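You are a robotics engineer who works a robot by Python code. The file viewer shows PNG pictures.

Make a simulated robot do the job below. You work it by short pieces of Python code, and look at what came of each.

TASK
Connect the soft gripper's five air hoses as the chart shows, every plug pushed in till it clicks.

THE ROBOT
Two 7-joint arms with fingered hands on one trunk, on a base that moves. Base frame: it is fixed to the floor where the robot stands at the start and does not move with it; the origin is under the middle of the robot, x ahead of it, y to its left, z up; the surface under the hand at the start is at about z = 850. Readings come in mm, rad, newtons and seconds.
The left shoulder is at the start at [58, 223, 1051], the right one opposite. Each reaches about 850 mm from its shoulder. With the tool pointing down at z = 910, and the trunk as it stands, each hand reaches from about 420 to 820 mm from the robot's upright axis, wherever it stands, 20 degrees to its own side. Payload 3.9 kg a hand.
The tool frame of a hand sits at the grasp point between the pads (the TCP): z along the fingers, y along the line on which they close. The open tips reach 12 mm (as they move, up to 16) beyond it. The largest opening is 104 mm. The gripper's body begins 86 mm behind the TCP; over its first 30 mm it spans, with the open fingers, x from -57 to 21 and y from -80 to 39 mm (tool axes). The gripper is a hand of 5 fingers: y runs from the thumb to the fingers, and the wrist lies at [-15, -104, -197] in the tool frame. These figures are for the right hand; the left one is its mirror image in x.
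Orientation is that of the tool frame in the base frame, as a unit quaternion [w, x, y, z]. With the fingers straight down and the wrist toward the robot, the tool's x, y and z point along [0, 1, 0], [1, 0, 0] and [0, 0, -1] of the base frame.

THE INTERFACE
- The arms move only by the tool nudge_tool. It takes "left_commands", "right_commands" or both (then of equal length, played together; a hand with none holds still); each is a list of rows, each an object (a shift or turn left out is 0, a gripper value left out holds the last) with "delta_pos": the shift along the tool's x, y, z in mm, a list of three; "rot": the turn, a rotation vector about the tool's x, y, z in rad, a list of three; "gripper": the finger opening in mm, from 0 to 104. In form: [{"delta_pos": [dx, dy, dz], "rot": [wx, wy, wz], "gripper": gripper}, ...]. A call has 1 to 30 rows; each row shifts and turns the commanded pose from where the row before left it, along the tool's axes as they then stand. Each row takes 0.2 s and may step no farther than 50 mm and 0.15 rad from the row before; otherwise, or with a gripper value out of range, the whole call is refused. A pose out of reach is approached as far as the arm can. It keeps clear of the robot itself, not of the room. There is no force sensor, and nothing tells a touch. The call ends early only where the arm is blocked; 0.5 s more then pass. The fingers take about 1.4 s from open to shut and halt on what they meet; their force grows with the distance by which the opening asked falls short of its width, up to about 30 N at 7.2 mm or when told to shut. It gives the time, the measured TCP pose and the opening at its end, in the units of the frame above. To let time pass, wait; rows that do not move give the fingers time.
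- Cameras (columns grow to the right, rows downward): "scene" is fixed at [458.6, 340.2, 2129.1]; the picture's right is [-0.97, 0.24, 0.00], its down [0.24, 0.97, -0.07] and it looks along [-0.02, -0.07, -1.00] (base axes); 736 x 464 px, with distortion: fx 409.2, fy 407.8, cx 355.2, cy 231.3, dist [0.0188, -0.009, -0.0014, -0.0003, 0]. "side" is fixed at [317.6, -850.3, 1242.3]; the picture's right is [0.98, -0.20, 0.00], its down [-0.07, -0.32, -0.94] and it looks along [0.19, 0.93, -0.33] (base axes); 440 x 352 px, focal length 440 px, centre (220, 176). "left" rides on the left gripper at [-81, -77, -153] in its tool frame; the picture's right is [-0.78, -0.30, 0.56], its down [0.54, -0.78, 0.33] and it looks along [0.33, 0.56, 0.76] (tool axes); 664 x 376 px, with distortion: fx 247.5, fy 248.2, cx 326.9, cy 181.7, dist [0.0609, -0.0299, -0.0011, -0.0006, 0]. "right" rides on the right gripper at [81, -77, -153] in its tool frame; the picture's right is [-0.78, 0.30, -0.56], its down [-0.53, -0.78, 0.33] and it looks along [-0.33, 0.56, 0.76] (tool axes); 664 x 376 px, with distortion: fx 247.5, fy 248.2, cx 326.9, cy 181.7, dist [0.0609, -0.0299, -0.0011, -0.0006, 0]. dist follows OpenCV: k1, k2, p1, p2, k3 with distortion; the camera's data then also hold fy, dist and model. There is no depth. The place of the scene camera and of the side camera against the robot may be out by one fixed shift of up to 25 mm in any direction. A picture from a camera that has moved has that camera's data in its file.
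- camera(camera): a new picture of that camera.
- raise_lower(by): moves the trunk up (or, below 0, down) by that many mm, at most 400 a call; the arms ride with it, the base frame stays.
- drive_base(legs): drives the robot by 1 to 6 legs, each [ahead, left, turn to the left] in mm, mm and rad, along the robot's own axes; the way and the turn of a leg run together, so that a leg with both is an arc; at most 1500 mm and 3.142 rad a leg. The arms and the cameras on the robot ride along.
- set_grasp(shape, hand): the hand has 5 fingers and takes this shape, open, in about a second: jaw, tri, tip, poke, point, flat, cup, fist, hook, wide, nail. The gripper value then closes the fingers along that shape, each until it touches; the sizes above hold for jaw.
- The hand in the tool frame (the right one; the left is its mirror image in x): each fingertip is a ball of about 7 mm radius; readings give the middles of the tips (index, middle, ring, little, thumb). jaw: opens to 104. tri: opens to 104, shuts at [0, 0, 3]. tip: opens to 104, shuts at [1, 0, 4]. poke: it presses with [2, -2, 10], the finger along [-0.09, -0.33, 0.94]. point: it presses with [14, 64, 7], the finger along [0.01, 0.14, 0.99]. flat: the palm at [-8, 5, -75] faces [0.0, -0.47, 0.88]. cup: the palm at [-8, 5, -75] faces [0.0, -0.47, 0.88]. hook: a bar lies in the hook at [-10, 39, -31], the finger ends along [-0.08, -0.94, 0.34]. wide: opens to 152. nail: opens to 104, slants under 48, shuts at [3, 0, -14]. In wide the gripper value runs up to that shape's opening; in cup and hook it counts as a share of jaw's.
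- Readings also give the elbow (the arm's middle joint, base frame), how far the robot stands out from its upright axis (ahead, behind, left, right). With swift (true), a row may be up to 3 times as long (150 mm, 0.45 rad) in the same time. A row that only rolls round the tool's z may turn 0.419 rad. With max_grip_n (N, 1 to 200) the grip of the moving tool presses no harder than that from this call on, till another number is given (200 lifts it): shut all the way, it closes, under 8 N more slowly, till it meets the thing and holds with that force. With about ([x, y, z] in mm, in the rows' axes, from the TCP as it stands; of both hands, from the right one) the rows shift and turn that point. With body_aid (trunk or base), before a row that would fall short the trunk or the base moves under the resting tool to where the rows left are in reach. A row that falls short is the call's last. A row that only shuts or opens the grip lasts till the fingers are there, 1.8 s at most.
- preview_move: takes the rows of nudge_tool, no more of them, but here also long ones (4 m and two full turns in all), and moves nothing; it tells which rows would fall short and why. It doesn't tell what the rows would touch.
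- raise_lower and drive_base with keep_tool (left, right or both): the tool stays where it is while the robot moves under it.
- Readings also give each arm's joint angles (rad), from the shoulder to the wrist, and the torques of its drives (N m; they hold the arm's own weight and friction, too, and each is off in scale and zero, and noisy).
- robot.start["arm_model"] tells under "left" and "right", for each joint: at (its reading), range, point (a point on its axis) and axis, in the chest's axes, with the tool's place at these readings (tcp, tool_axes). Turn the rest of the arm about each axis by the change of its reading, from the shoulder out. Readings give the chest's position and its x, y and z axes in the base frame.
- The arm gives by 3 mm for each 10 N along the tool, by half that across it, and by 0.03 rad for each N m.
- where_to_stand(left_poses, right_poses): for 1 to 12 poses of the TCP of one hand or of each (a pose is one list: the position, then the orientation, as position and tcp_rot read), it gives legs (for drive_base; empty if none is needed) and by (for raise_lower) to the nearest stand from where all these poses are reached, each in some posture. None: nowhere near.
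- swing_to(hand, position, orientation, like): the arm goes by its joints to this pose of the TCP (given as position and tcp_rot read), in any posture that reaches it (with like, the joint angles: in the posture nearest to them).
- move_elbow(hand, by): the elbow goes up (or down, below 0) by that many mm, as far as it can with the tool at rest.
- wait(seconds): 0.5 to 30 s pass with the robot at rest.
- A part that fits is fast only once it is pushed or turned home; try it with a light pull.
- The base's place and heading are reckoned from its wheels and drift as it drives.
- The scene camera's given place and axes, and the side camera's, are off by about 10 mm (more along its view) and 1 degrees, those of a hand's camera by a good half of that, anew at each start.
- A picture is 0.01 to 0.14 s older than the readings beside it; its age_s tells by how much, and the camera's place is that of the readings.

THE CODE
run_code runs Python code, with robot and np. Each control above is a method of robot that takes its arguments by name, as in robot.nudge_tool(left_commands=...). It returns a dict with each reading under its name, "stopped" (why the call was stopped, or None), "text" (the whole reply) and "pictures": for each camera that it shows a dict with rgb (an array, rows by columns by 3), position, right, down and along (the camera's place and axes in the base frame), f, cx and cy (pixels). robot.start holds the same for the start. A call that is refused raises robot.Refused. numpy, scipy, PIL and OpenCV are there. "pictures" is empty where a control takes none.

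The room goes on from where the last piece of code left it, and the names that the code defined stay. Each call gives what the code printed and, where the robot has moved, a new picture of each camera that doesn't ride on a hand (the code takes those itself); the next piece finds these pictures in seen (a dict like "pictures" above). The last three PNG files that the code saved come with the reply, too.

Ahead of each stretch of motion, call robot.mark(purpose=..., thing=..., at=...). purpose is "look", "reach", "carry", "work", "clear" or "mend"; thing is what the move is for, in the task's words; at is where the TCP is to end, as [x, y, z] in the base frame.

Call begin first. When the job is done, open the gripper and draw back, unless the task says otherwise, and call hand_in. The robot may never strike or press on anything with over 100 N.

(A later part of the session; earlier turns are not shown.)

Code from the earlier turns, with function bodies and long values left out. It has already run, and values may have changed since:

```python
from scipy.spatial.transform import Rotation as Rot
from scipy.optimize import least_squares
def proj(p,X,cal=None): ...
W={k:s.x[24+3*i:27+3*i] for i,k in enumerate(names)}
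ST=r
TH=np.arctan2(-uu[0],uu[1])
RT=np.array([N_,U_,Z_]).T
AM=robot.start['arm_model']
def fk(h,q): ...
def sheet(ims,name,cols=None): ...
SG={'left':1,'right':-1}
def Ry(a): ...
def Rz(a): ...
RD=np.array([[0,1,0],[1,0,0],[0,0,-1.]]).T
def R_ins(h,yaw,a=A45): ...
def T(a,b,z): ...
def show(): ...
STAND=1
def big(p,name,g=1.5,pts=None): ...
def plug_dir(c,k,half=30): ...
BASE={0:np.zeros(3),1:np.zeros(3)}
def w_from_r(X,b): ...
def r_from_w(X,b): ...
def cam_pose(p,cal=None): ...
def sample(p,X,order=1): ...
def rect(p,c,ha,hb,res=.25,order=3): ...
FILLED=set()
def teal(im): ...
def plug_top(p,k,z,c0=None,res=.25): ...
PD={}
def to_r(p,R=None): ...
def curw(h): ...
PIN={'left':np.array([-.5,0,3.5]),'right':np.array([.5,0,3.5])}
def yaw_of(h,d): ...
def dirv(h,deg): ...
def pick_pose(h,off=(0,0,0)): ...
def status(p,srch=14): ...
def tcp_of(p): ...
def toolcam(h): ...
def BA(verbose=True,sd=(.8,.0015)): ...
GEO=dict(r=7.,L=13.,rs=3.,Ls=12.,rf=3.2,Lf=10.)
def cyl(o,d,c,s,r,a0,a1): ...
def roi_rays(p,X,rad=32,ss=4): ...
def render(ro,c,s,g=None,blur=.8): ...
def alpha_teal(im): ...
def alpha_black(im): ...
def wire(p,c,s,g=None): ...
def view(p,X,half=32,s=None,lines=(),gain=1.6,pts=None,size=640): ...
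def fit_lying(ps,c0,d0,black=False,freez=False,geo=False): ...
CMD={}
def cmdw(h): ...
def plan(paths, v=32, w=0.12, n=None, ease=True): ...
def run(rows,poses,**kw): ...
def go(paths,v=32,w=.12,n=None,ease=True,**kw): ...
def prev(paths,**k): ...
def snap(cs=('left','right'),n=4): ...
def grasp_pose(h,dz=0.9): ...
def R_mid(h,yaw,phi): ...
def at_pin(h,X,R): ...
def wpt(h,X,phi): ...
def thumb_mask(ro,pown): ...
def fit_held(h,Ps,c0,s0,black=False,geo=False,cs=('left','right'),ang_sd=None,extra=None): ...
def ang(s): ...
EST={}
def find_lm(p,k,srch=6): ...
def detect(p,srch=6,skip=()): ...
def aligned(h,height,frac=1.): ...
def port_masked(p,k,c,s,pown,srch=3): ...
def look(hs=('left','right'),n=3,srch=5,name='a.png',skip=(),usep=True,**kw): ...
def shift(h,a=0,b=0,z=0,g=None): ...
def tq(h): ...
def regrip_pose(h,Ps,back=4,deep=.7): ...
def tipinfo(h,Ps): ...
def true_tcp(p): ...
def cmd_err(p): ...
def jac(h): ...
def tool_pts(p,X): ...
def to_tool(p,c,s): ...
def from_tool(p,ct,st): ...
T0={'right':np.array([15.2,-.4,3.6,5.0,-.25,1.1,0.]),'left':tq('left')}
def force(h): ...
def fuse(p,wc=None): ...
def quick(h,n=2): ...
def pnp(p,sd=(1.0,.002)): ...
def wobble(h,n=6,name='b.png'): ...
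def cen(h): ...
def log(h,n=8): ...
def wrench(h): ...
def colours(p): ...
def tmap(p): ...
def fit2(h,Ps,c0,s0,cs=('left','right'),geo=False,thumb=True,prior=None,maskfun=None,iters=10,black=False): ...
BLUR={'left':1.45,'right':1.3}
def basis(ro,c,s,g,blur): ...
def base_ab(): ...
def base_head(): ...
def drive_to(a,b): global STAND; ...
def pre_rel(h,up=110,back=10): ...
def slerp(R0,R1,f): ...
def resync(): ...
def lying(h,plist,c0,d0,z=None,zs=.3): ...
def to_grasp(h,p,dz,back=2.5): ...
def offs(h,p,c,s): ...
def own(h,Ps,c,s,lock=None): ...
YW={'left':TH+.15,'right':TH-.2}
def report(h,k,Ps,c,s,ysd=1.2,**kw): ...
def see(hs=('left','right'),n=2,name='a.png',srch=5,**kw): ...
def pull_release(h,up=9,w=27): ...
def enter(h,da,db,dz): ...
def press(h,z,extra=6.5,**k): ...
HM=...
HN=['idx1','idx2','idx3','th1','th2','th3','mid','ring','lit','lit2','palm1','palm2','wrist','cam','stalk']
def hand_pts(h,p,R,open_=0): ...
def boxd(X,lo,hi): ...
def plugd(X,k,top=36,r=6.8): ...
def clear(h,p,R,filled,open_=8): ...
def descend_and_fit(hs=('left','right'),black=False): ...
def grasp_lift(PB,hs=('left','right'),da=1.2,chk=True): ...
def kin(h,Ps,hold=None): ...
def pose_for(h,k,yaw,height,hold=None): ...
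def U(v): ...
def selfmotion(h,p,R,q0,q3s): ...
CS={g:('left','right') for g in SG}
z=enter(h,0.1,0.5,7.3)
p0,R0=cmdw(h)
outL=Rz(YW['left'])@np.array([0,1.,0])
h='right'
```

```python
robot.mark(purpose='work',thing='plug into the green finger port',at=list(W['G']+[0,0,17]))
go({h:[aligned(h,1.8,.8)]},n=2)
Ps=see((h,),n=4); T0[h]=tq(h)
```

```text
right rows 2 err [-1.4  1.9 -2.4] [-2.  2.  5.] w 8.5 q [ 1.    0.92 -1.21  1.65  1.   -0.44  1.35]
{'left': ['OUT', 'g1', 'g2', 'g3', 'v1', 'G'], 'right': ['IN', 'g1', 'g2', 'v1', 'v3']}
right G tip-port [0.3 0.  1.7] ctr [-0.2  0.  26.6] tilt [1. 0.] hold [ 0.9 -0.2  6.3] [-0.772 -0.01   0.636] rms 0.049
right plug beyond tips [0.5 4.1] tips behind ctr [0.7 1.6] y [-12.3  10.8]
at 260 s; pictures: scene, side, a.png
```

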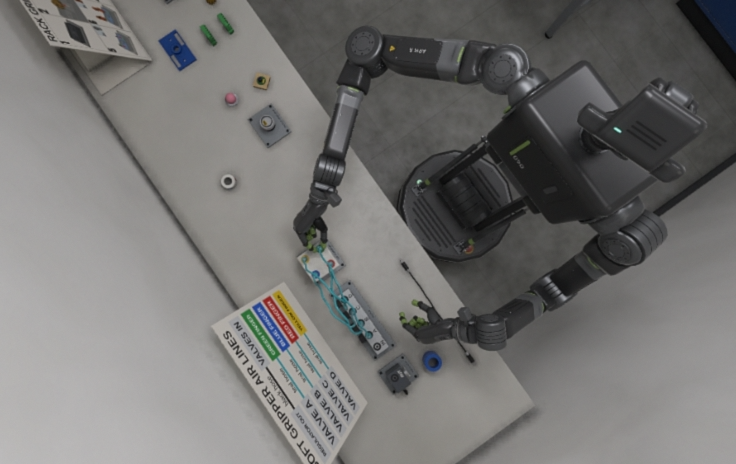

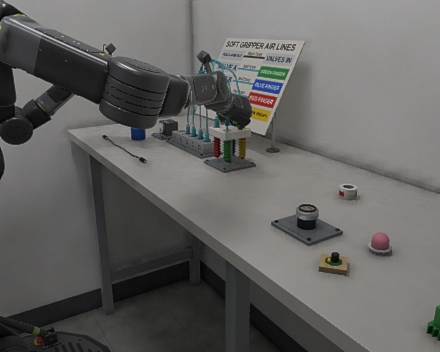

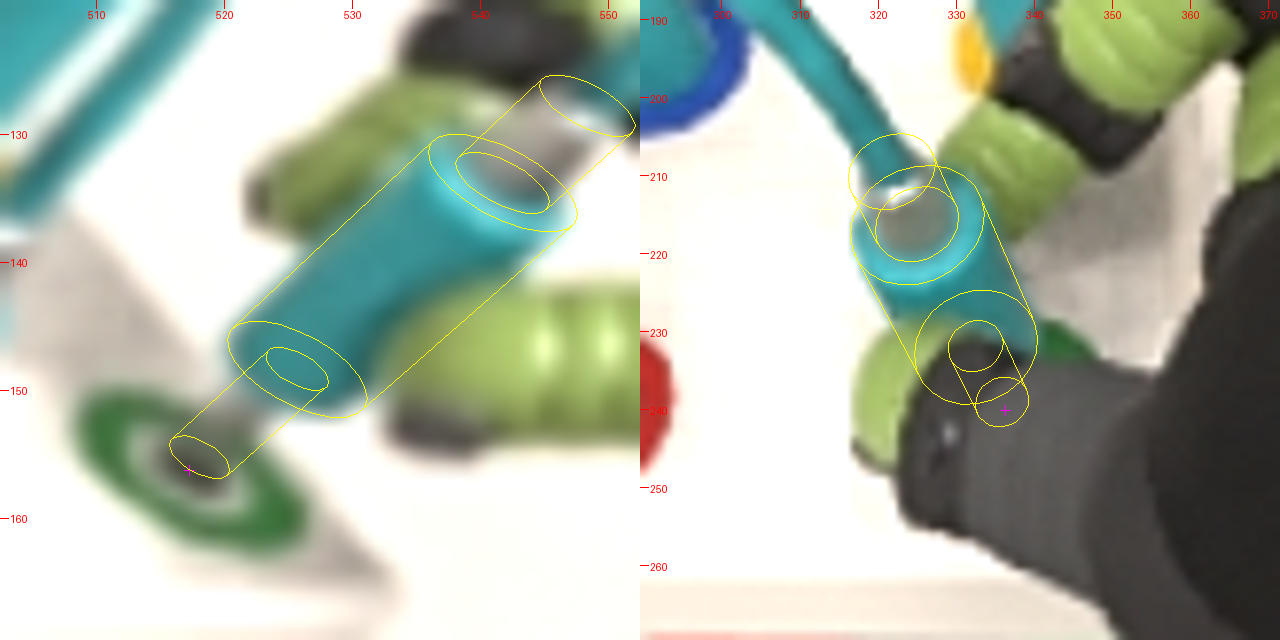

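```python
z=enter(h,-0.2,0,6.2); print(z)
if z<23.4 and np.linalg.norm((EST[h][0]-W['G'])[:2])<1.8:
    z=press(h,z); print(z)
```

```text
right rows 3 err [-3.1  2.9  0.6] [-0.  1.  4.] w 8.6 q [ 1.02  0.92 -1.24  1.64  1.   -0.43  1.36]
F [-2.2 -0.9  3.1]
{'left': ['OUT', 'g1', 'g2', 'g3', 'v1', 'G'], 'right': ['IN', 'g1', 'g2', 'v1', 'r3']}
right G tip-port [-0.4 -0.2 -1.9] ctr [-0.3 -0.1 23.1] tilt [-0.2 -0.3] hold [ 1.4 -0.1  6. ] [-0.778 -0.028  0.627] rms 0.047
right plug beyond tips [0.5 4.2] tips behind ctr [0.4 0.8] y [-12.2  10.9]
23.07906245085701
right rows 5 err [-1.9 -0.2  7.7] [ 5. -9.  4.] w 8.5 q [ 0.99  0.91 -1.23  1.62  0.98 -0.39  1.36]
F [-4.5 -3.  14. ]
{'left': ['OUT', 'g1', 'g2', 'g3', 'v1'], 'right': ['IN', 'g1', 'g2', 'v1', 'r2']}
right G tip-port [-0.1 -0.4 -7.8] ctr [ 1.  -0.4 17.1] tilt [-2.5  0.1] hold [3.8 0.7 4.3] [-0.783 -0.077  0.618] rms 0.048
right plug beyond tips [1.6 1.4] tips behind ctr [-1.1  0.1] y [-11.3   9.9]
17.13404212345381
at 263 s; pictures: scene, side, a.png
```

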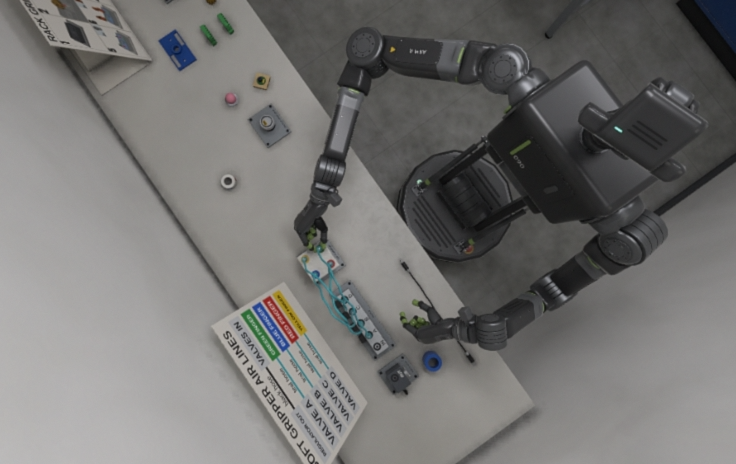

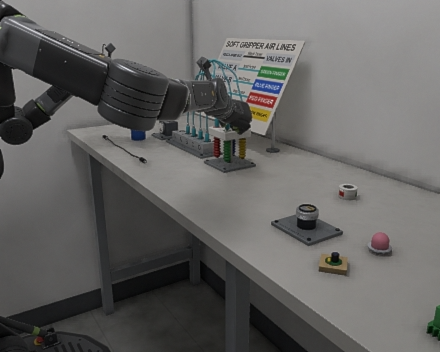

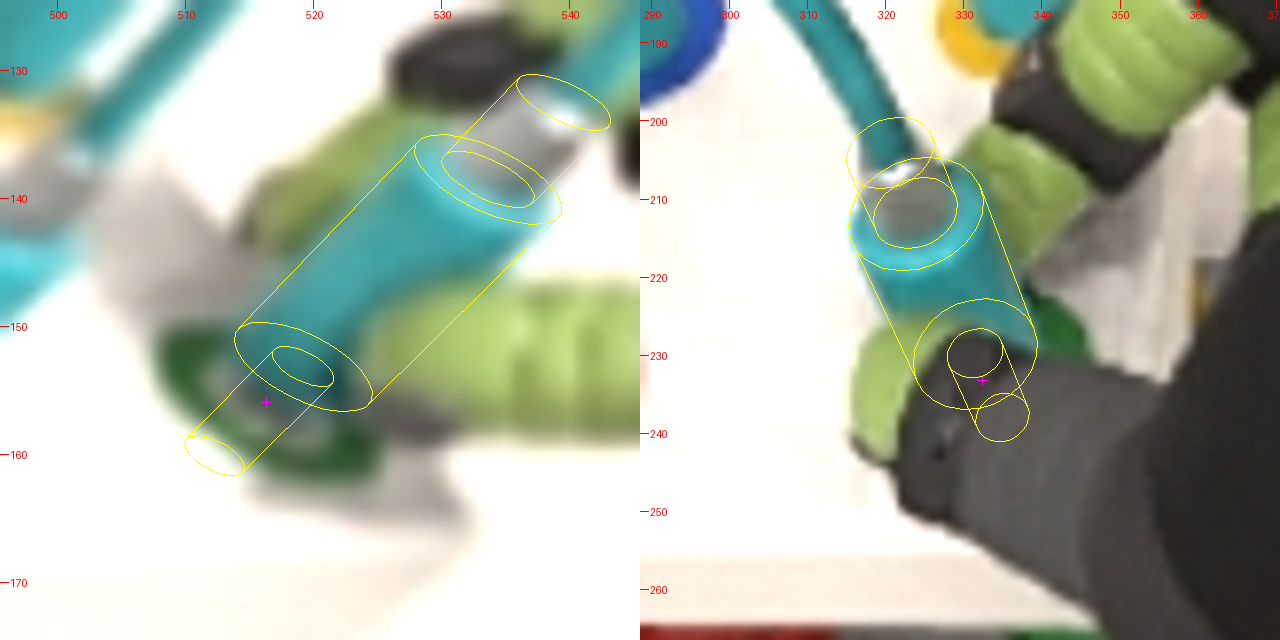

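```python
go({h:[shift(h,-2.4,-0.4,-0.3),shift(h,-2.4,-0.4,-2.0)]},n=3); print('F',force(h))
Ps=see((h,),n=3)
```

```text
right rows 3 err [0.7 0.6 5.8] [ 2. -7.  2.] w 7.9 q [ 0.98  0.91 -1.23  1.62  0.97 -0.39  1.36]
F [-0.8 -1.2 11.1]
{'left': ['OUT', 'g1', 'g2', 'g3', 'v1', 'G'], 'right': ['IN', 'g1', 'g2', 'v1', 'r2']}
right G tip-port [  0.2   0.3 -11.9] ctr [ 0.5 -0.4 13.1] tilt [-0.6  1.6] hold [3.3 1.2 5.1] [-0.762 -0.051  0.646] rms 0.043
right plug beyond tips [2.  3.3] tips behind ctr [-0.6 -0. ] y [-10.8  11.1]
at 264 s; pictures: scene, side, a.png
```

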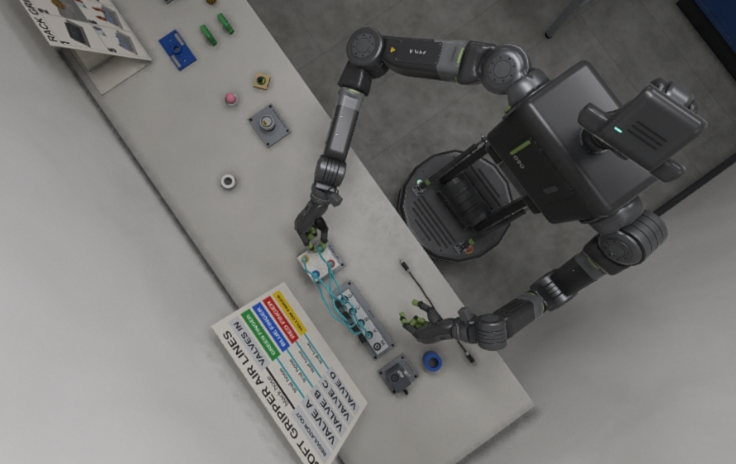

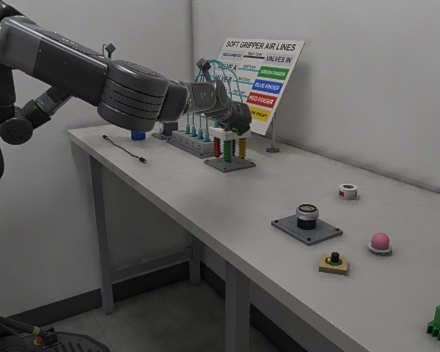

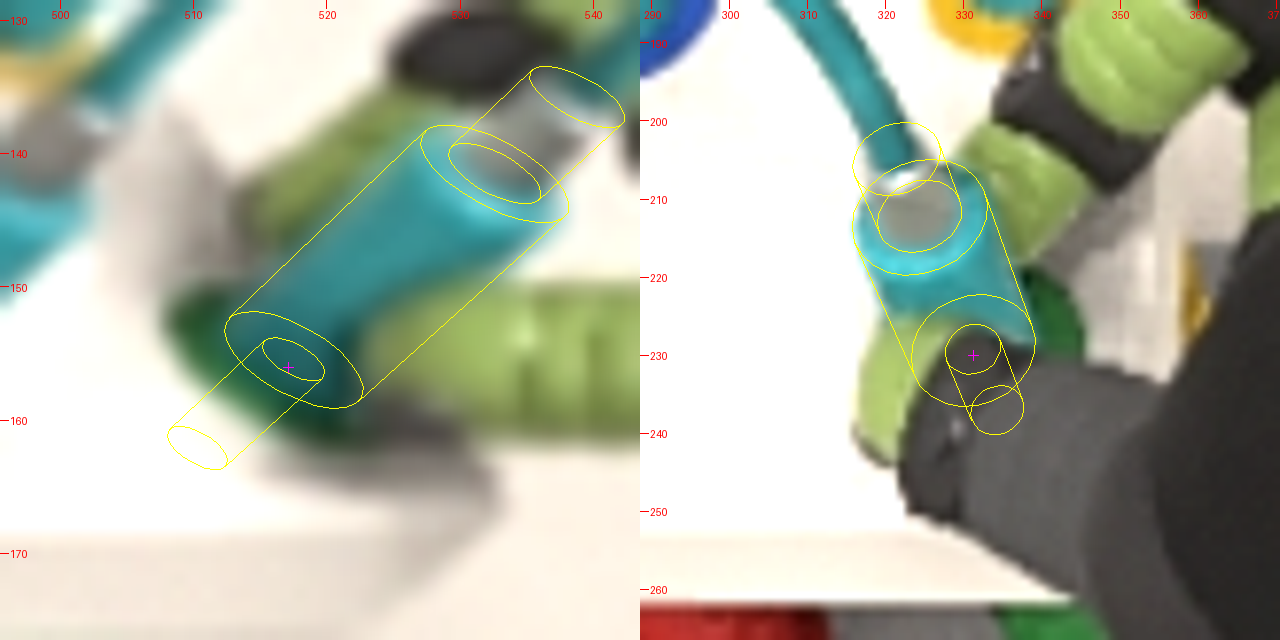

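```python
robot.mark(purpose='work',thing='light pull on the plug in the green finger port',at=list(W['G']+[0,0,20]))
go({h:[shift(h,1.2,0.2,11.5)]},n=3); print('F',force(h))
Ps=see((h,),n=3)
```

```text
right rows 3 err [-0.5  1.6 -2.5] [-1.  7.  1.] w 6.7 q [ 1.    0.91 -1.23  1.63  0.99 -0.42  1.36]
F [-2.9 -1.1 -1. ]
{'left': ['OUT', 'g1', 'g2', 'g3', 'v1'], 'right': ['IN', 'g1', 'g2', 'v1', 'v3']}
right G tip-port [  0.2  -0.2 -11.4] ctr [-0.3 -0.  13.6] tilt [ 1.  -0.4] hold [1.2 0.3 6. ] [-0.776 -0.003  0.63 ] rms 0.049
right plug beyond tips [1.1 3.6] tips behind ctr [ 0.7 -0.6] y [-11.9  12.5]
at 265 s; pictures: scene, side, a.png
```

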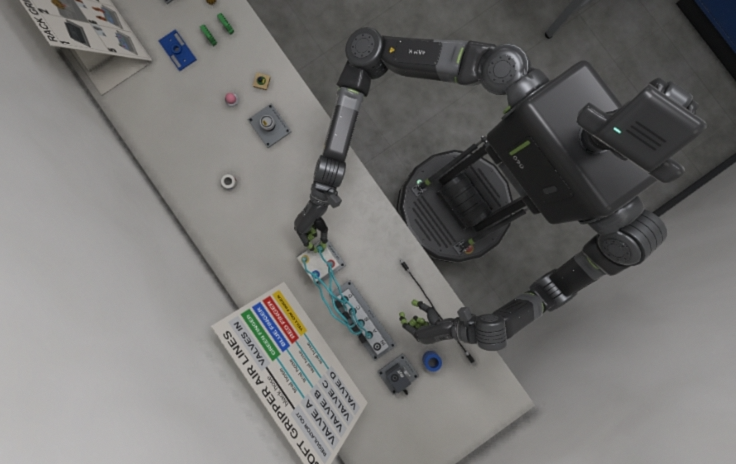

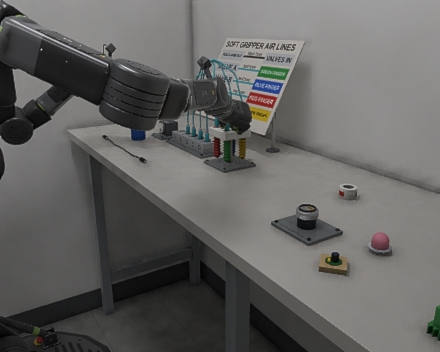

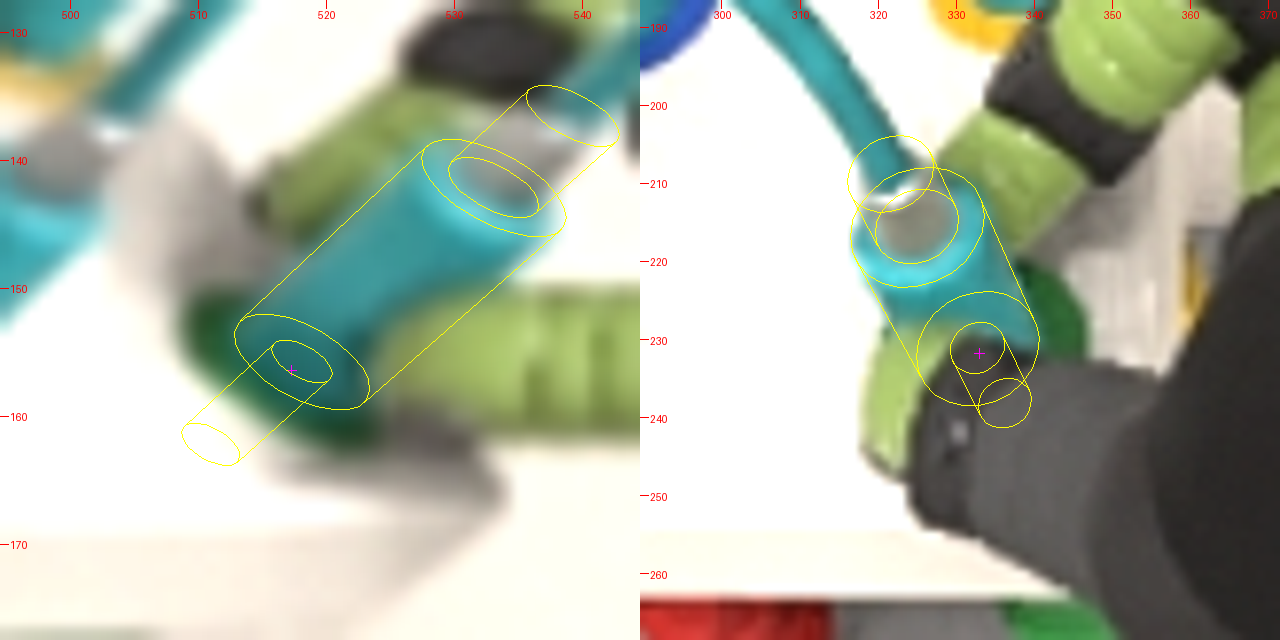

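```python
go({h:[shift(h,-0.3,0,2.8)]},n=2); print('F',force(h))
Ps=see((h,),n=3)
print(GEO, BLUR)
```

```text
right rows 2 err [-0.5  2.4 -5.4] [-1.  8.  2.] w 6.7 q [ 1.    0.91 -1.23  1.64  0.98 -0.42  1.36]
F [-1.1  0.4 -6.5]
{'left': ['OUT', 'g1', 'g2', 'g3', 'v1', 'G'], 'right': ['IN', 'g1', 'g2', 'v1', 'r3']}
right G tip-port [ -0.    0.6 -11.8] ctr [-0.8  0.6 13.2] tilt [1.7 0.1] hold [ 0.1 -0.1  6.8] [-0.77   0.01   0.638] rms 0.046
right plug beyond tips [0. 5.] tips behind ctr [3.6 1.7] y [-11.1  11. ]
{'r': 6.72, 'L': 12.25, 'rs': 3.0, 'Ls': 12.75, 'rf': 4.2, 'Lf': 9.3} {'left': 1.45, 'right': 1.3}
at 266 s; pictures: scene, side, a.png
```

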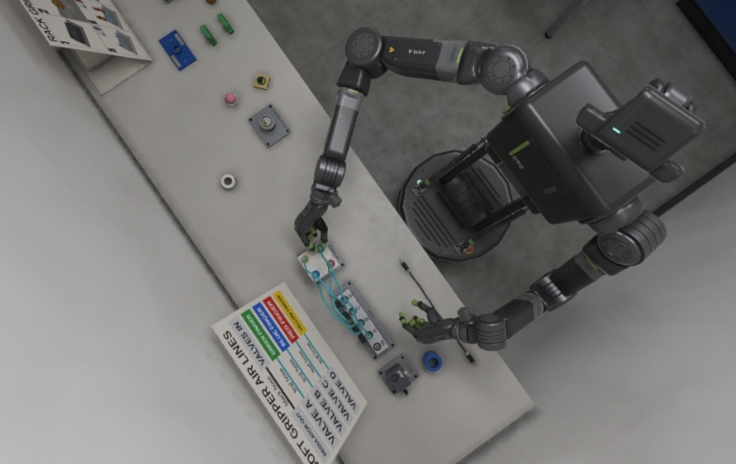

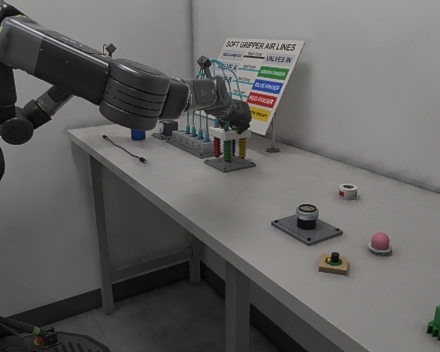

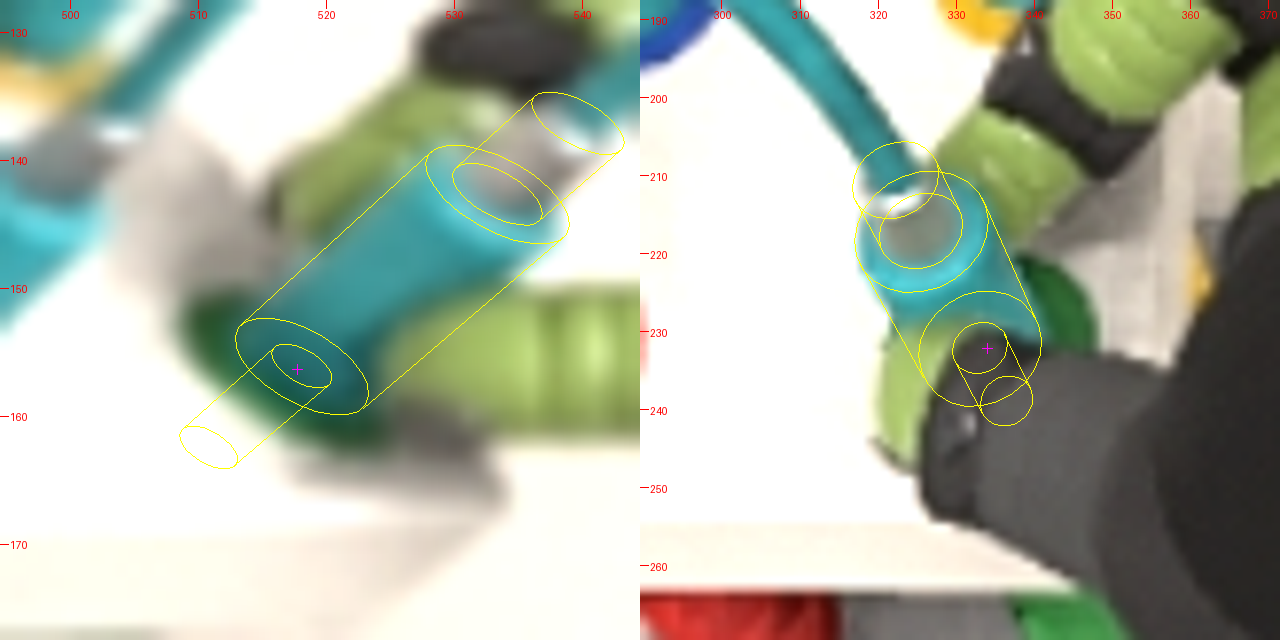

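```python
FILLED.add('G'); robot.mark(purpose='clear',thing='plug in the green finger port',at=list(W['G']+T(-60,-40,50)))
go({h:[shift(h,0,0,-2,26)]},n=1)
print(HM,HN)
TG={'left':PD['kL'],'right':PD['kR']}; print([(TG[g][0]@RT,TG[g][1]@RT) for g in SG])
SL={'left':45,'right':45}
def R_pk(h,yaw,sl): return Rz(yaw)@RD@Ry(SG[h]*np.radians(sl))
def pick_pose(h,off=(0,0,0)):
    c,d=TG[h]; R=R_pk(h,yaw_of(h,d),SL[h]); return c+np.array(off)-R@PIN[h],R
def longrows(h,wps):
    p,R=CMD[h]; rows=[]
    for q in wps:
        p2,R2=to_r(q[0],q[1]); rows.append({'delta_pos':[float(a) for a in R.T@(p2-p)],'rot':[float(a) for a in Rot.from_matrix(R.T@R2).as_rotvec()]}); p,R=p2,R2
    return rows
BT=(-10,436); dB=T(*(np.array(BT)-base_ab()),0)
pR0,RR0=cmdw('right'); pL0,RL0=cmdw('left')
for sl in [(45,45),(45,30),(45,20),(35,35),(38,25),(30,30),(25,25)]:
    SL=dict(zip(('left','right'),sl))
    wl=[(pL0,RL0),pre_rel('left',90,0),pre_rel('left',0,0)]; wr=[(pR0+T(-60,-100,50),RR0),pre_rel('right',90,0),pre_rel('right',0,0)]
    r=robot.preview_move(left_commands=longrows('left',wl),right_commands=longrows('right',wr)); print(sl,r['text'].split('left fingertips')[0][:420])
```

```text
right rows 1 err [-0.3  1.8 -1.1] [0. 5. 1.] w 26.8 q [ 1.    0.91 -1.23  1.64  0.98 -0.42  1.36]
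[((0.5, 12, 4), (1.5, 20, -14), 8), ((1.5, 20, -14), (4, 31, -36), 9), ((4, 31, -36), (8, 18, -78), 11), ((0, -12, 3), (0, -28, -16), 9), ((0, -28, -16), (0, -44, -45), 11), ((0, -44, -45), (5, -48, -85), 17), ((-11, 31, -36), (-10, 4, -36), 9), ((-27, 29, -42), (-26, 2, -43), 9), ((-44, 25, -50), (-41, 0, -52), 9), ((-44, 25, -50), (-45, 10, -85), 10), ((0, 5, -85), (-5, -50, -125), 20), ((-38, 0, -88), (-30, -50, -125), 20), ((-15, -71, -153), (-15, -104, -197), 44), ((81, -77, -153), (81, -77, -152), 22), ((81, -77, -153), (15, -77, -153), 9)] ['idx1', 'idx2', 'idx3', 'th1', 'th2', 'th3', 'mid', 'ring', 'lit', 'lit2', 'palm1', 'palm2', 'wrist', 'cam', 'stalk']
[(array([461.318, 606.378, 856.7  ]), array([-0.024,  1.   ,  0.   ])), (array([462.655, 265.735, 856.7  ]), array([-0.004, -1.   ,  0.   ]))]
(45, 45) left hand would fall short: row 3 (row 3: the arm would meet the other arm; short by 80.0 mm and 0.017 rad; another posture of the arm reaches the last pose; with body_aid the robot looks for a place from which the rows are in reach)

(45, 30) every row is in reach

(45, 20) every row is in reach

(35, 35) every row is in reach

(38, 25) every row is in reach

(30, 30) every row is in reach

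(25, 25) every row is in reach
at 267 s; pictures: scene, side
```

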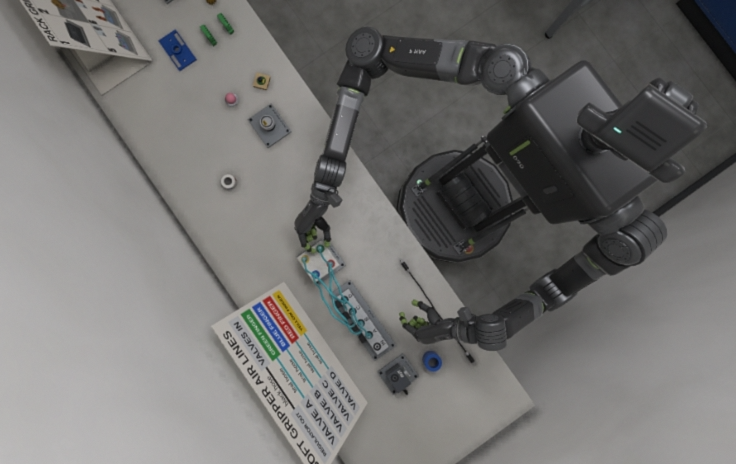

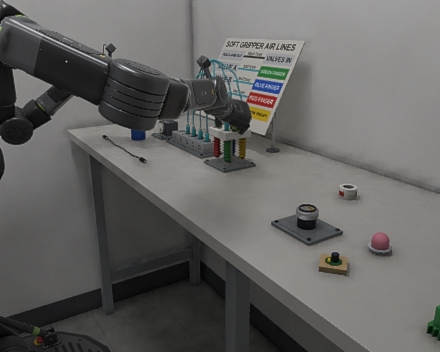

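```python
for sl in [(45,30),(40,30),(35,35),(36,30),(32,32)]:
    SL=dict(zip(('left','right'),sl)); res=[]
    for dd in (8,16,26,40):
        pl,Rl=pre_rel('left',0,0)
        wl=[(pL0,RL0),pre_rel('left',90,0),(pl+T(0,-dd,0),Rl)]; wr=[(pR0+T(-60,-100,50),RR0),pre_rel('right',90,0),pre_rel('right',0,0)]
        r=robot.preview_move(left_commands=longrows('left',wl),right_commands=longrows('right',wr)); res.append('every row' in r['text'])
    print(sl,res)
CH_P=np.array(ST['chest position']); CH_R=np.array(ST['chest axes']).T
def selfm(h,p,R,q0,q3s,B):
    rg=np.array(AM[h]['range']); p,R=to_r(p-T(*(np.array(B)-base_ab()),0),R); pc=CH_R.T@(np.array(p)-CH_P); Rc=CH_R.T@R; q=q0.copy()
    for t in q3s:
        def f(q):
            a,b,_=fk(h,q); return np.r_[(a-pc),300*Rot.from_matrix(b@Rc.T).as_rotvec(),50*(q[2]-t)]
        s=least_squares(f,q); q=s.x; el=(CH_R@fk(h,q)[2][3]+CH_P)@RT-np.r_[base_ab(),0]+np.r_[B,0]
        print('  ',q.round(2),'err',round(np.linalg.norm(s.fun[:6]),1),'margin',round(np.min(np.minimum(q-rg[:,0],rg[:,1]-q)),2),'elbow',el.round(0))
print(np.array(AM['right']['range']).T)
for B in [(50,440),(50,480)]:
  for sl in (55,60):
    print('right IN',B,sl); p,R=at_pin('right',W['IN']+[0,0,16],R_ins('right',TH-np.radians(84),np.radians(sl)))
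    print(clear('right',p,R,FILLED,4)); selfm('right',p,R,np.array([.6,0,-.6,1.3,-.6,-1.5,2.1]),[-.6,-.9,-1.2,-1.5],B)
for B in [(50,440),(50,480)]:
    print('left OUT',B); p,R=at_pin('left',W['OUT']+[0,0,16],R_ins('left',TH+.3,np.radians(53)))
    print(clear('left',p,R,FILLED,4)); selfm('left',p,R,np.array([.56,.22,-.13,1.3,.84,-1,.42]),[0,-.2,-.4],B)
```

```text
(45, 30) [True, True, True, True]
(40, 30) [True, True, True, True]
(35, 35) [True, True, True, True]
(36, 30) [True, True, True, True]
(32, 32) [True, True, True, True]
[[-1.152 -0.401 -2.566  0.035 -2.862 -2.007 -3.002]
 [ 2.967  2.566  2.566  2.513  2.862  2.007  3.002]]
right IN (50, 440) 55
{'vblock': (7, 'th1'), 'A': (5, 'idx2'), 'Ahose': (9, 'idx2')}
   [ 0.58 -0.25 -0.6   1.11 -0.92 -1.4   2.49] err 0.0 margin 0.15 elbow [241. 310. 984.]
   [ 0.71 -0.11 -0.9   1.11 -0.62 -1.54  2.63] err 0.0 margin 0.29 elbow [ 276.  270. 1001.]
   [ 0.87 -0.02 -1.2   1.11 -0.32 -1.63  2.81] err 0.0 margin 0.19 elbow [ 309.  243. 1032.]
   [ 1.04  0.02 -1.5   1.11 -0.01 -1.66  3.  ] err 0.0 margin 0.01 elbow [ 339.  232. 1073.]
right IN (50, 440) 60
{'vblock': (7, 'th1'), 'A': (5, 'idx2'), 'Ahose': (10, 'idx2')}
   [ 0.54 -0.25 -0.6   1.11 -1.   -1.34  2.58] err 0.0 margin 0.16 elbow [232. 309. 978.]
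   [ 0.67 -0.11 -0.9   1.11 -0.71 -1.5   2.71] err 0.0 margin 0.29 elbow [267. 269. 993.]
   [ 0.83 -0.02 -1.2   1.11 -0.41 -1.6   2.88] err 0.0 margin 0.13 elbow [ 302.  243. 1023.]
   [ 1.    0.02 -1.5   1.11 -0.11 -1.65  3.06] err 0.0 margin -0.06 elbow [ 333.  231. 1063.]
right IN (50, 480) 55
{'vblock': (7, 'th1'), 'A': (5, 'idx2'), 'Ahose': (9, 'idx2')}
   [ 0.54 -0.15 -0.6   1.23 -0.85 -1.4   2.44] err 0.0 margin 0.25 elbow [237. 318. 972.]
   [ 0.68  0.   -0.9   1.23 -0.57 -1.54  2.61] err 0.0 margin 0.4 elbow [272. 273. 993.]
   [ 0.85  0.1  -1.2   1.23 -0.29 -1.63  2.8 ] err 0.0 margin 0.21 elbow [ 307.  244. 1028.]
   [ 1.03  0.14 -1.5   1.23 -0.01 -1.66  2.99] err 0.0 margin 0.01 elbow [ 338.  232. 1072.]
right IN (50, 480) 60
{'vblock': (7, 'th1'), 'A': (5, 'idx2'), 'Ahose': (10, 'idx2')}
   [ 0.51 -0.15 -0.6   1.23 -0.93 -1.34  2.53] err 0.0 margin 0.26 elbow [227. 317. 966.]
   [ 0.65  0.01 -0.9   1.23 -0.66 -1.49  2.68] err 0.0 margin 0.32 elbow [263. 273. 985.]
   [ 0.82  0.1  -1.2   1.23 -0.38 -1.6   2.86] err 0.0 margin 0.14 elbow [ 299.  244. 1019.]
   [ 1.    0.14 -1.5   1.23 -0.11 -1.65  3.06] err 0.0 margin -0.06 elbow [ 331.  232. 1062.]
left OUT (50, 440)
{'reg': (7, 'th1')}
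   [ 0.51 -0.07 -0.    1.36  0.5  -0.93  0.52] err 0.0 margin 0.33 elbow [232. 641. 964.]
   [ 0.52  0.08 -0.2   1.36  0.57 -0.84  0.7 ] err 0.0 margin 0.48 elbow [235. 686. 967.]
   [ 0.56  0.22 -0.4   1.36  0.63 -0.75  0.89] err 0.0 margin 0.62 elbow [244. 728. 979.]
left OUT (50, 480)
{'reg': (7, 'th1')}
   [ 0.51 -0.17 -0.    1.34  0.39 -0.9   0.54] err 0.0 margin 0.23 elbow [231. 650. 968.]
   [ 0.52 -0.02 -0.2   1.34  0.46 -0.84  0.73] err 0.0 margin 0.38 elbow [237. 694. 967.]
   [ 0.57  0.12 -0.4   1.34  0.52 -0.76  0.93] err 0.0 margin 0.52 elbow [247. 736. 975.]
at 267 s; pictures: scene, side
```

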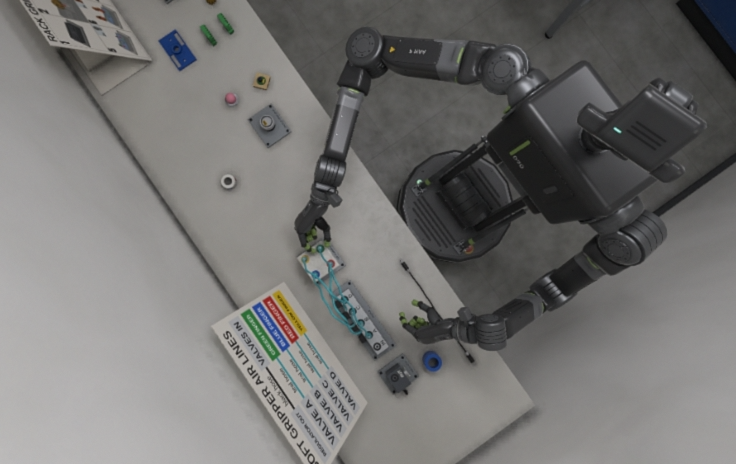

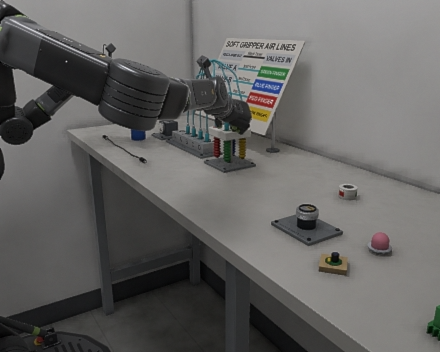

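```python
PF=snap(('scene','side','left','right'),n=6); ims=[]
for g in SG: fuse(PF[g])
for c in ('scene','side'):
    PF[c]['stand']=0
    for g in SG:
        Rc,tc=cam_pose(PF[g]); d=((tc-cam_pose(PF[c])[1])@cam_pose(PF[c])[0])[2]; print(c,g,'mm/px',round(d/PF[c]['f'],2))
        ax=[[proj(PF[c],tc),proj(PF[c],tc+25*Rc[:,i])] for i in range(3)]
        ims.append(view(PF[c],tc,24,gain=2.2,lines=ax,pts=[proj(PF[c],tc+25*Rc[:,2])]))
sheet(ims,'a.png',2)
```

```text
scene left mm/px 2.31
scene right mm/px 2.39
side left mm/px 2.95
side right mm/px 2.4
at 267 s; pictures: a.png
```

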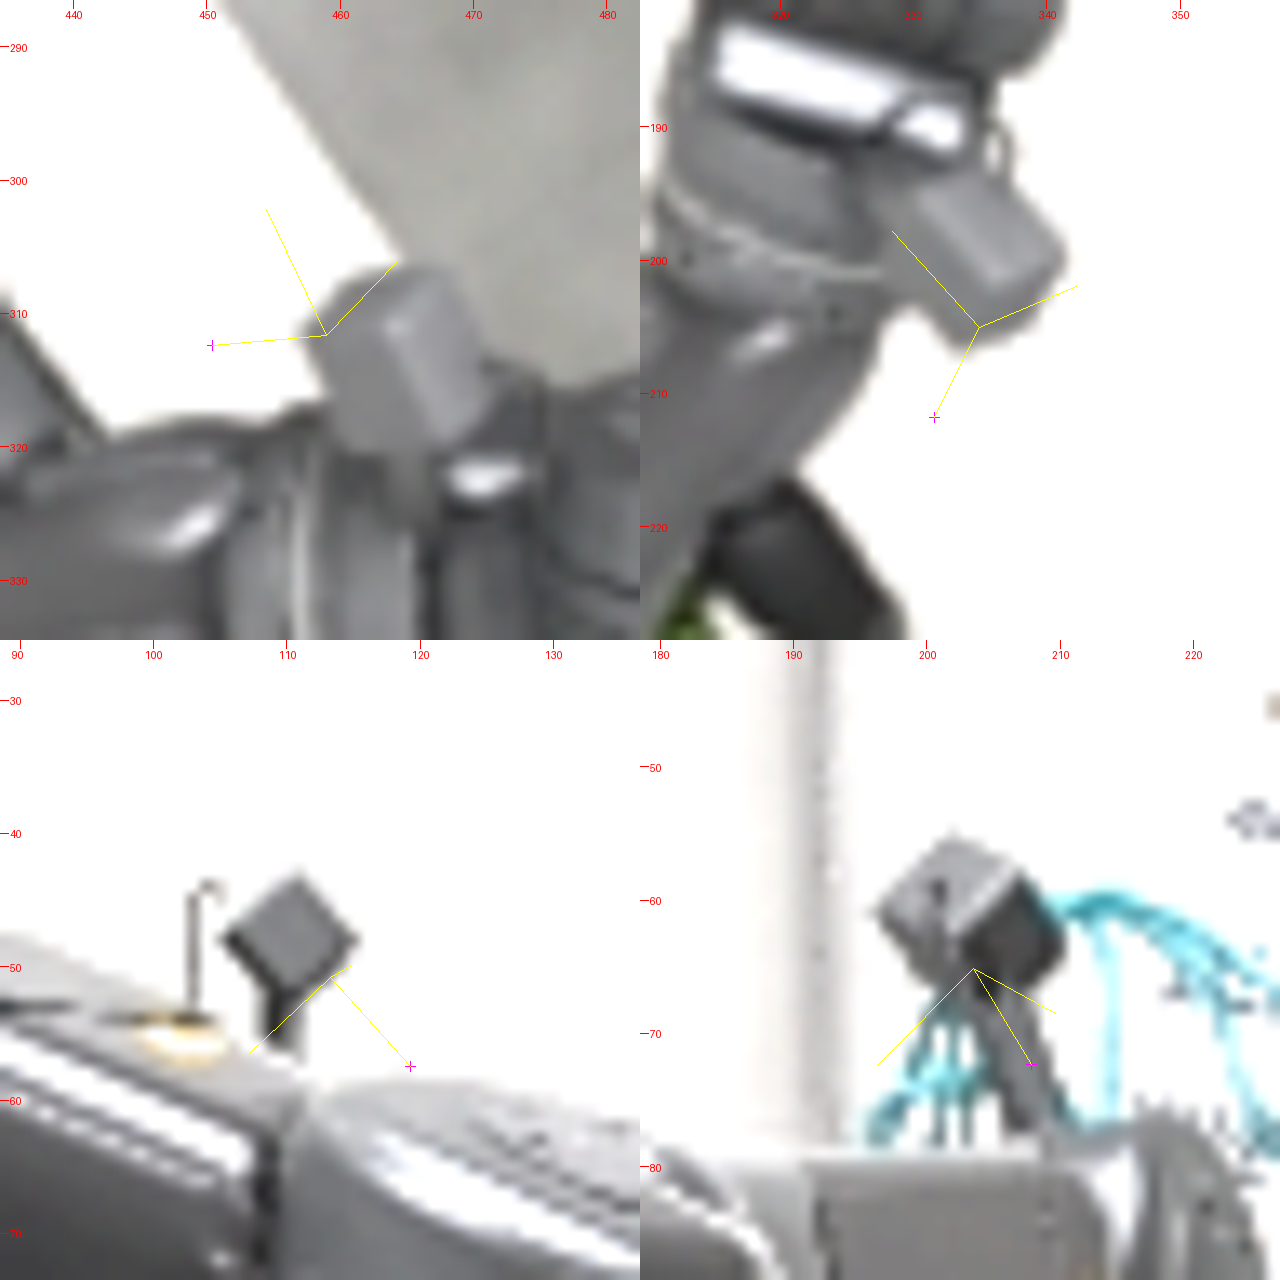

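```python
HM[13]=((85,-84,-163),(85,-84,-162.5),19)
YO={'left':0,'right':0}
def pick_pose(h,off=(0,0,0)):
    c,d=TG[h]; R=R_pk(h,yaw_of(h,d)+YO[h],SL[h]); return c+np.array(off)-R@PIN[h],R
def hh(pl,Rl,pr,Rr):
    A,ra,na=hand_pts('left',pl,Rl); B,rb,nb=hand_pts('right',pr,Rr); D=np.linalg.norm(A[:,None]-B[None],axis=2)-ra[:,None]-rb[None]; i,j=np.unravel_index(D.argmin(),D.shape); return round(float(D.min())),na[i],nb[j]
for sl in [(21,28),(24,24),(20,26),(18,30)]:
    for yo in (0,3,5):
        SL=dict(zip(('left','right'),sl)); YO={'left':-np.radians(yo),'right':np.radians(yo)}
        print(sl,yo,hh(*pick_pose('left',-3*TG['left'][1]),*pick_pose('right',-3*TG['right'][1])),end=' | ')
    print()
SL={'left':21,'right':27}; YO={'left':-np.radians(3),'right':np.radians(3)}
for B in [(20,445),(45,445)]:
    print('== base',B)
    for z in (80,0):
        print('left pick',z); selfm('left',*pick_pose('left',(0,0,z)),np.array([.3,.25,-.5,1.8,-.5,-1.6,.1]),[-.1,-.4],B)
        print('right pick',z); selfm('right',*pick_pose('right',(0,0,z)),np.array([1.2,.5,-1.8,1.8,.4,-1.8,1.1]),[-.4,-.8,-1.3,-1.7],B)
    print('right IN'); p,R=at_pin('right',W['IN']+[0,0,16],R_ins('right',TH-np.radians(80),np.radians(63))); print(clear('right',p,R,FILLED,4)); selfm('right',p,R,np.array([.6,0,-.6,1.3,-.6,-1.5,2.1]),[-.6,-.9,-1.2],B)
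    print('left OUT'); p,R=at_pin('left',W['OUT']+[0,0,16],R_ins('left',TH+.35,np.radians(69))); print(clear('left',p,R,FILLED,4)); selfm('left',p,R,np.array([.56,.22,-.13,1.3,.84,-1,.42]),[0,-.3],B)
```

```text
(21, 28) 0 (7, 'cam', 'cam') | (21, 28) 3 (15, 'cam', 'cam') | (21, 28) 5 (21, 'cam', 'cam') | 
(24, 24) 0 (5, 'cam', 'cam') | (24, 24) 3 (14, 'cam', 'cam') | (24, 24) 5 (20, 'cam', 'cam') | 
(20, 26) 0 (11, 'cam', 'cam') | (20, 26) 3 (20, 'cam', 'cam') | (20, 26) 5 (26, 'cam', 'cam') | 
(18, 30) 0 (15, 'cam', 'cam') | (18, 30) 3 (23, 'cam', 'cam') | (18, 30) 5 (29, 'cam', 'cam') | 
== base (20, 445)
left pick 80
   [ 0.21 -0.46 -0.1   2.04 -0.72 -1.51 -0.37] err 0.0 margin -0.06 elbow [105. 522. 959.]
   [ 0.32 -0.02 -0.4   2.04 -0.41 -1.78  0.05] err 0.0 margin 0.22 elbow [147. 656. 936.]
right pick 80
   [ 0.31  0.02 -0.4   2.05 -0.47 -1.77 -0.02] err 0.0 margin 0.23 elbow [142. 225. 933.]
   [ 0.58  0.42 -0.8   2.05 -0.05 -1.91  0.5 ] err 0.0 margin 0.1 elbow [205. 104. 991.]
   [ 0.99  0.63 -1.3   2.05  0.33 -1.85  0.96] err 0.0 margin 0.16 elbow [ 261.   47. 1092.]
   [ 1.34  0.65 -1.7   2.05  0.55 -1.72  1.24] err 0.0 margin 0.29 elbow [ 292.   42. 1173.]
left pick 0
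   [ 0.08 -0.38 -0.1   1.91 -0.66 -1.31 -0.22] err 0.0 margin 0.02 elbow [ 71. 546. 940.]
   [ 0.18  0.   -0.4   1.91 -0.44 -1.54  0.15] err 0.0 margin 0.4 elbow [104. 663. 922.]
right pick 0
   [ 0.17  0.04 -0.4   1.92 -0.49 -1.54  0.1 ] err 0.0 margin 0.44 elbow [ 99. 219. 920.]
   [ 0.42  0.4  -0.8   1.92 -0.18 -1.69  0.54] err 0.0 margin 0.32 elbow [163. 110. 964.]
   [ 0.81  0.6  -1.3   1.92  0.15 -1.7   0.96] err 0.0 margin 0.31 elbow [ 233.   55. 1047.]
   [ 1.13  0.62 -1.7   1.92  0.35 -1.63  1.24] err 0.0 margin 0.38 elbow [ 278.   50. 1118.]
right IN
{'vblock': (7, 'th1'), 'A': (4, 'idx2'), 'Ahose': (8, 'idx2')}
   [ 0.59 -0.21 -0.6   1.04 -0.98 -1.21  2.62] err 0.0 margin 0.19 elbow [216. 302. 984.]
   [ 0.71 -0.08 -0.9   1.04 -0.71 -1.35  2.75] err 0.0 margin 0.25 elbow [ 247.  266. 1000.]
   [ 0.85  0.   -1.2   1.04 -0.43 -1.45  2.91] err 0.0 margin 0.1 elbow [ 277.  242. 1028.]
left OUT
{'reg': (4, 'ring')}
   [ 0.54 -0.04 -0.    1.14  0.89 -0.65  0.37] err 0.0 margin 0.36 elbow [210. 655. 969.]
   [ 0.56  0.13 -0.3   1.14  1.   -0.5   0.58] err 0.0 margin 0.54 elbow [216. 708. 975.]
== base (45, 445)
left pick 80
   [ 0.12 -0.54 -0.1   2.12 -0.76 -1.48 -0.43] err 0.0 margin -0.14 elbow [104. 500. 965.]
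   [ 0.25 -0.04 -0.4   2.12 -0.46 -1.8   0.01] err 0.0 margin 0.21 elbow [150. 648. 929.]
right pick 80
   [ 0.24 -0.   -0.4   2.13 -0.52 -1.79 -0.05] err 0.0 margin 0.22 elbow [145. 232. 925.]
   [ 0.53  0.42 -0.8   2.13 -0.08 -1.96  0.5 ] err 0.0 margin 0.05 elbow [216. 102. 983.]
   [ 0.96  0.64 -1.3   2.13  0.31 -1.9   0.99] err 0.0 margin 0.1 elbow [ 278.   43. 1085.]
   [ 1.32  0.66 -1.7   2.13  0.53 -1.78  1.28] err 0.0 margin 0.23 elbow [ 313.   38. 1167.]
left pick 0
   [-0.   -0.43 -0.1   1.99 -0.68 -1.29 -0.27] err 0.0 margin -0.03 elbow [ 70. 531. 944.]
   [ 0.11 -0.01 -0.4   1.99 -0.47 -1.55  0.12] err 0.0 margin 0.39 elbow [104. 659. 918.]
right pick 0
   [ 0.1   0.03 -0.4   2.   -0.53 -1.54  0.08] err 0.0 margin 0.43 elbow [100. 222. 915.]
   [ 0.36  0.41 -0.8   2.   -0.21 -1.73  0.54] err 0.0 margin 0.28 elbow [171. 106. 958.]
   [ 0.76  0.62 -1.3   2.    0.11 -1.75  0.98] err 0.0 margin 0.26 elbow [ 247.   50. 1041.]
   [ 1.1   0.63 -1.7   2.    0.32 -1.68  1.27] err 0.0 margin 0.32 elbow [ 295.   45. 1111.]
right IN
{'vblock': (7, 'th1'), 'A': (4, 'idx2'), 'Ahose': (8, 'idx2')}
   [ 0.51 -0.2  -0.6   1.17 -1.01 -1.24  2.58] err 0.0 margin 0.2 elbow [219. 299. 968.]
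   [ 0.64 -0.05 -0.9   1.17 -0.73 -1.41  2.72] err 0.0 margin 0.28 elbow [255. 257. 985.]
   [ 0.8   0.04 -1.2   1.17 -0.46 -1.52  2.89] err 0.0 margin 0.12 elbow [ 291.  229. 1016.]
left OUT
{'reg': (4, 'ring')}
   [ 0.45 -0.05 -0.    1.27  0.84 -0.69  0.42] err 0.0 margin 0.35 elbow [211. 654. 954.]
   [ 0.48  0.16 -0.3   1.28  0.92 -0.51  0.68] err 0.0 margin 0.56 elbow [218. 715. 962.]
at 267 s; pictures: none, as the robot has not moved
```

```python
SL={'left':22,'right':24}; YO={'left':-np.radians(4),'right':np.radians(4)}
print(hh(*pick_pose('left',-3.5*TG['left'][1]),*pick_pose('right',-3.5*TG['right'][1])))
BT=(25,440); dB=T(*(np.array(BT)-base_ab()),0)
pre={}
for g in SG:
    p,R=pre_rel(g,85,0); pre[g]=(p+T(0,12*SG[g],0),R); print(g,(pre[g][0]@RT).round(0))
pR0,RR0=cmdw('right'); pL0,RL0=cmdw('left'); outR=-Rz(YW['right'])@np.array([0,1.,0])
paths={'left':[(pL0*.5+pre['left'][0]*.5+T(0,10,5),slerp(RL0,pre['left'][1],.5),32),(*pre['left'],32)],
       'right':[(pR0+32*outR+[0,0,24],RR0,30),(pR0+T(-70,-45,42),slerp(RR0,pre['right'][1],.25),32),(pre['right'][0]+T(15,-8,35),slerp(RR0,pre['right'][1],.7),32),(*pre['right'],32)]}
prev(paths); rows,poses=plan(paths)
def tow(p,R):
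    b=BASE[STAND]; return None
print([hh(*poses['left'][i],*poses['right'][i])[0] for i in range(len(poses['left']))])
for q in paths['right']: print(clear('right',q[0],q[1],FILLED,8))
```

```text
(20, 'cam', 'cam')
left [490. 404. 945.]
right [491.  42. 945.]
{'left': 16, 'right': 16} every row is in reach
left 
[290, 311, 321, 327, 303, 278, 251, 224, 197, 170, 144, 120, 96, 74, 58, 51]
{}
{}
{}
{}
at 267 s; pictures: scene, side
```

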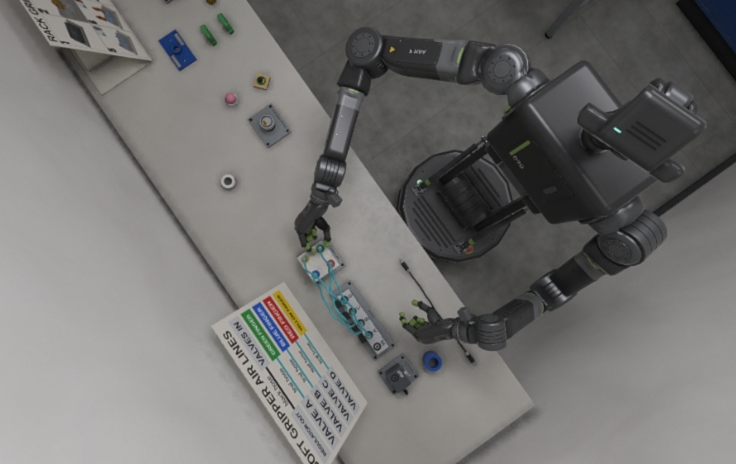

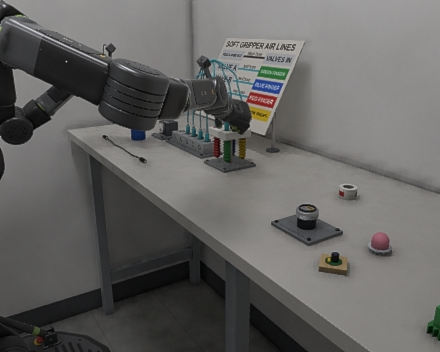

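```python
robot.mark(purpose='reach',thing='black hose (regulator OUT to valves IN)',at=list(TG['left'][0]))
go(paths); show(); print(ST['stands out'])
if ST['stands out'][2]<365:
    drive_to(*BT); resync(); show(); print(ST['stands out'])
    PA=snap(n=4); ims=[]
    for g in SG:
        fuse(PA[g]); status(PA[g])
        ims.append(view(PA[g],TG[g][0],40,lines=wire(PA[g],*TG[g])))
    sheet(ims,'a.png',2)
```

```text
left rows 16 err [-1.1  2.3  1.1] [-4. -2.  4.] w 28.6 q [ 0.6   0.44 -0.8   2.09  0.05 -1.89  0.58]
right rows 16 err [-1.5  1.9 -1.5] [-1.  6. -1.] w 31.8 q [ 1.27  0.72 -1.6   2.1   0.53 -1.7   1.18]
t 271.4 base [ 51.2 226.9] -0.0032 chest [  21.  232. 1242.] travel [-355.0, 36.0]
left [488.1 402.2 946.2] w 28.6 q [ 0.6   0.44 -0.8   2.09  0.05 -1.89  0.58] elb [244. 582. 998.] tips [-0.4, 21.6, 3.9] [-0.1, -25.3, 2.9]
right [485.3  39.  943.6] w 31.8 q [ 1.27  0.72 -1.6   2.1   0.53 -1.7   1.18] elb [ 307. -193. 1163.] tips [0.2, 22.2, 3.0] [0.1, -24.0, 2.8]
[485.0, 330.0, 425.0, 487.0]
at 271 s; pictures: scene, side
```

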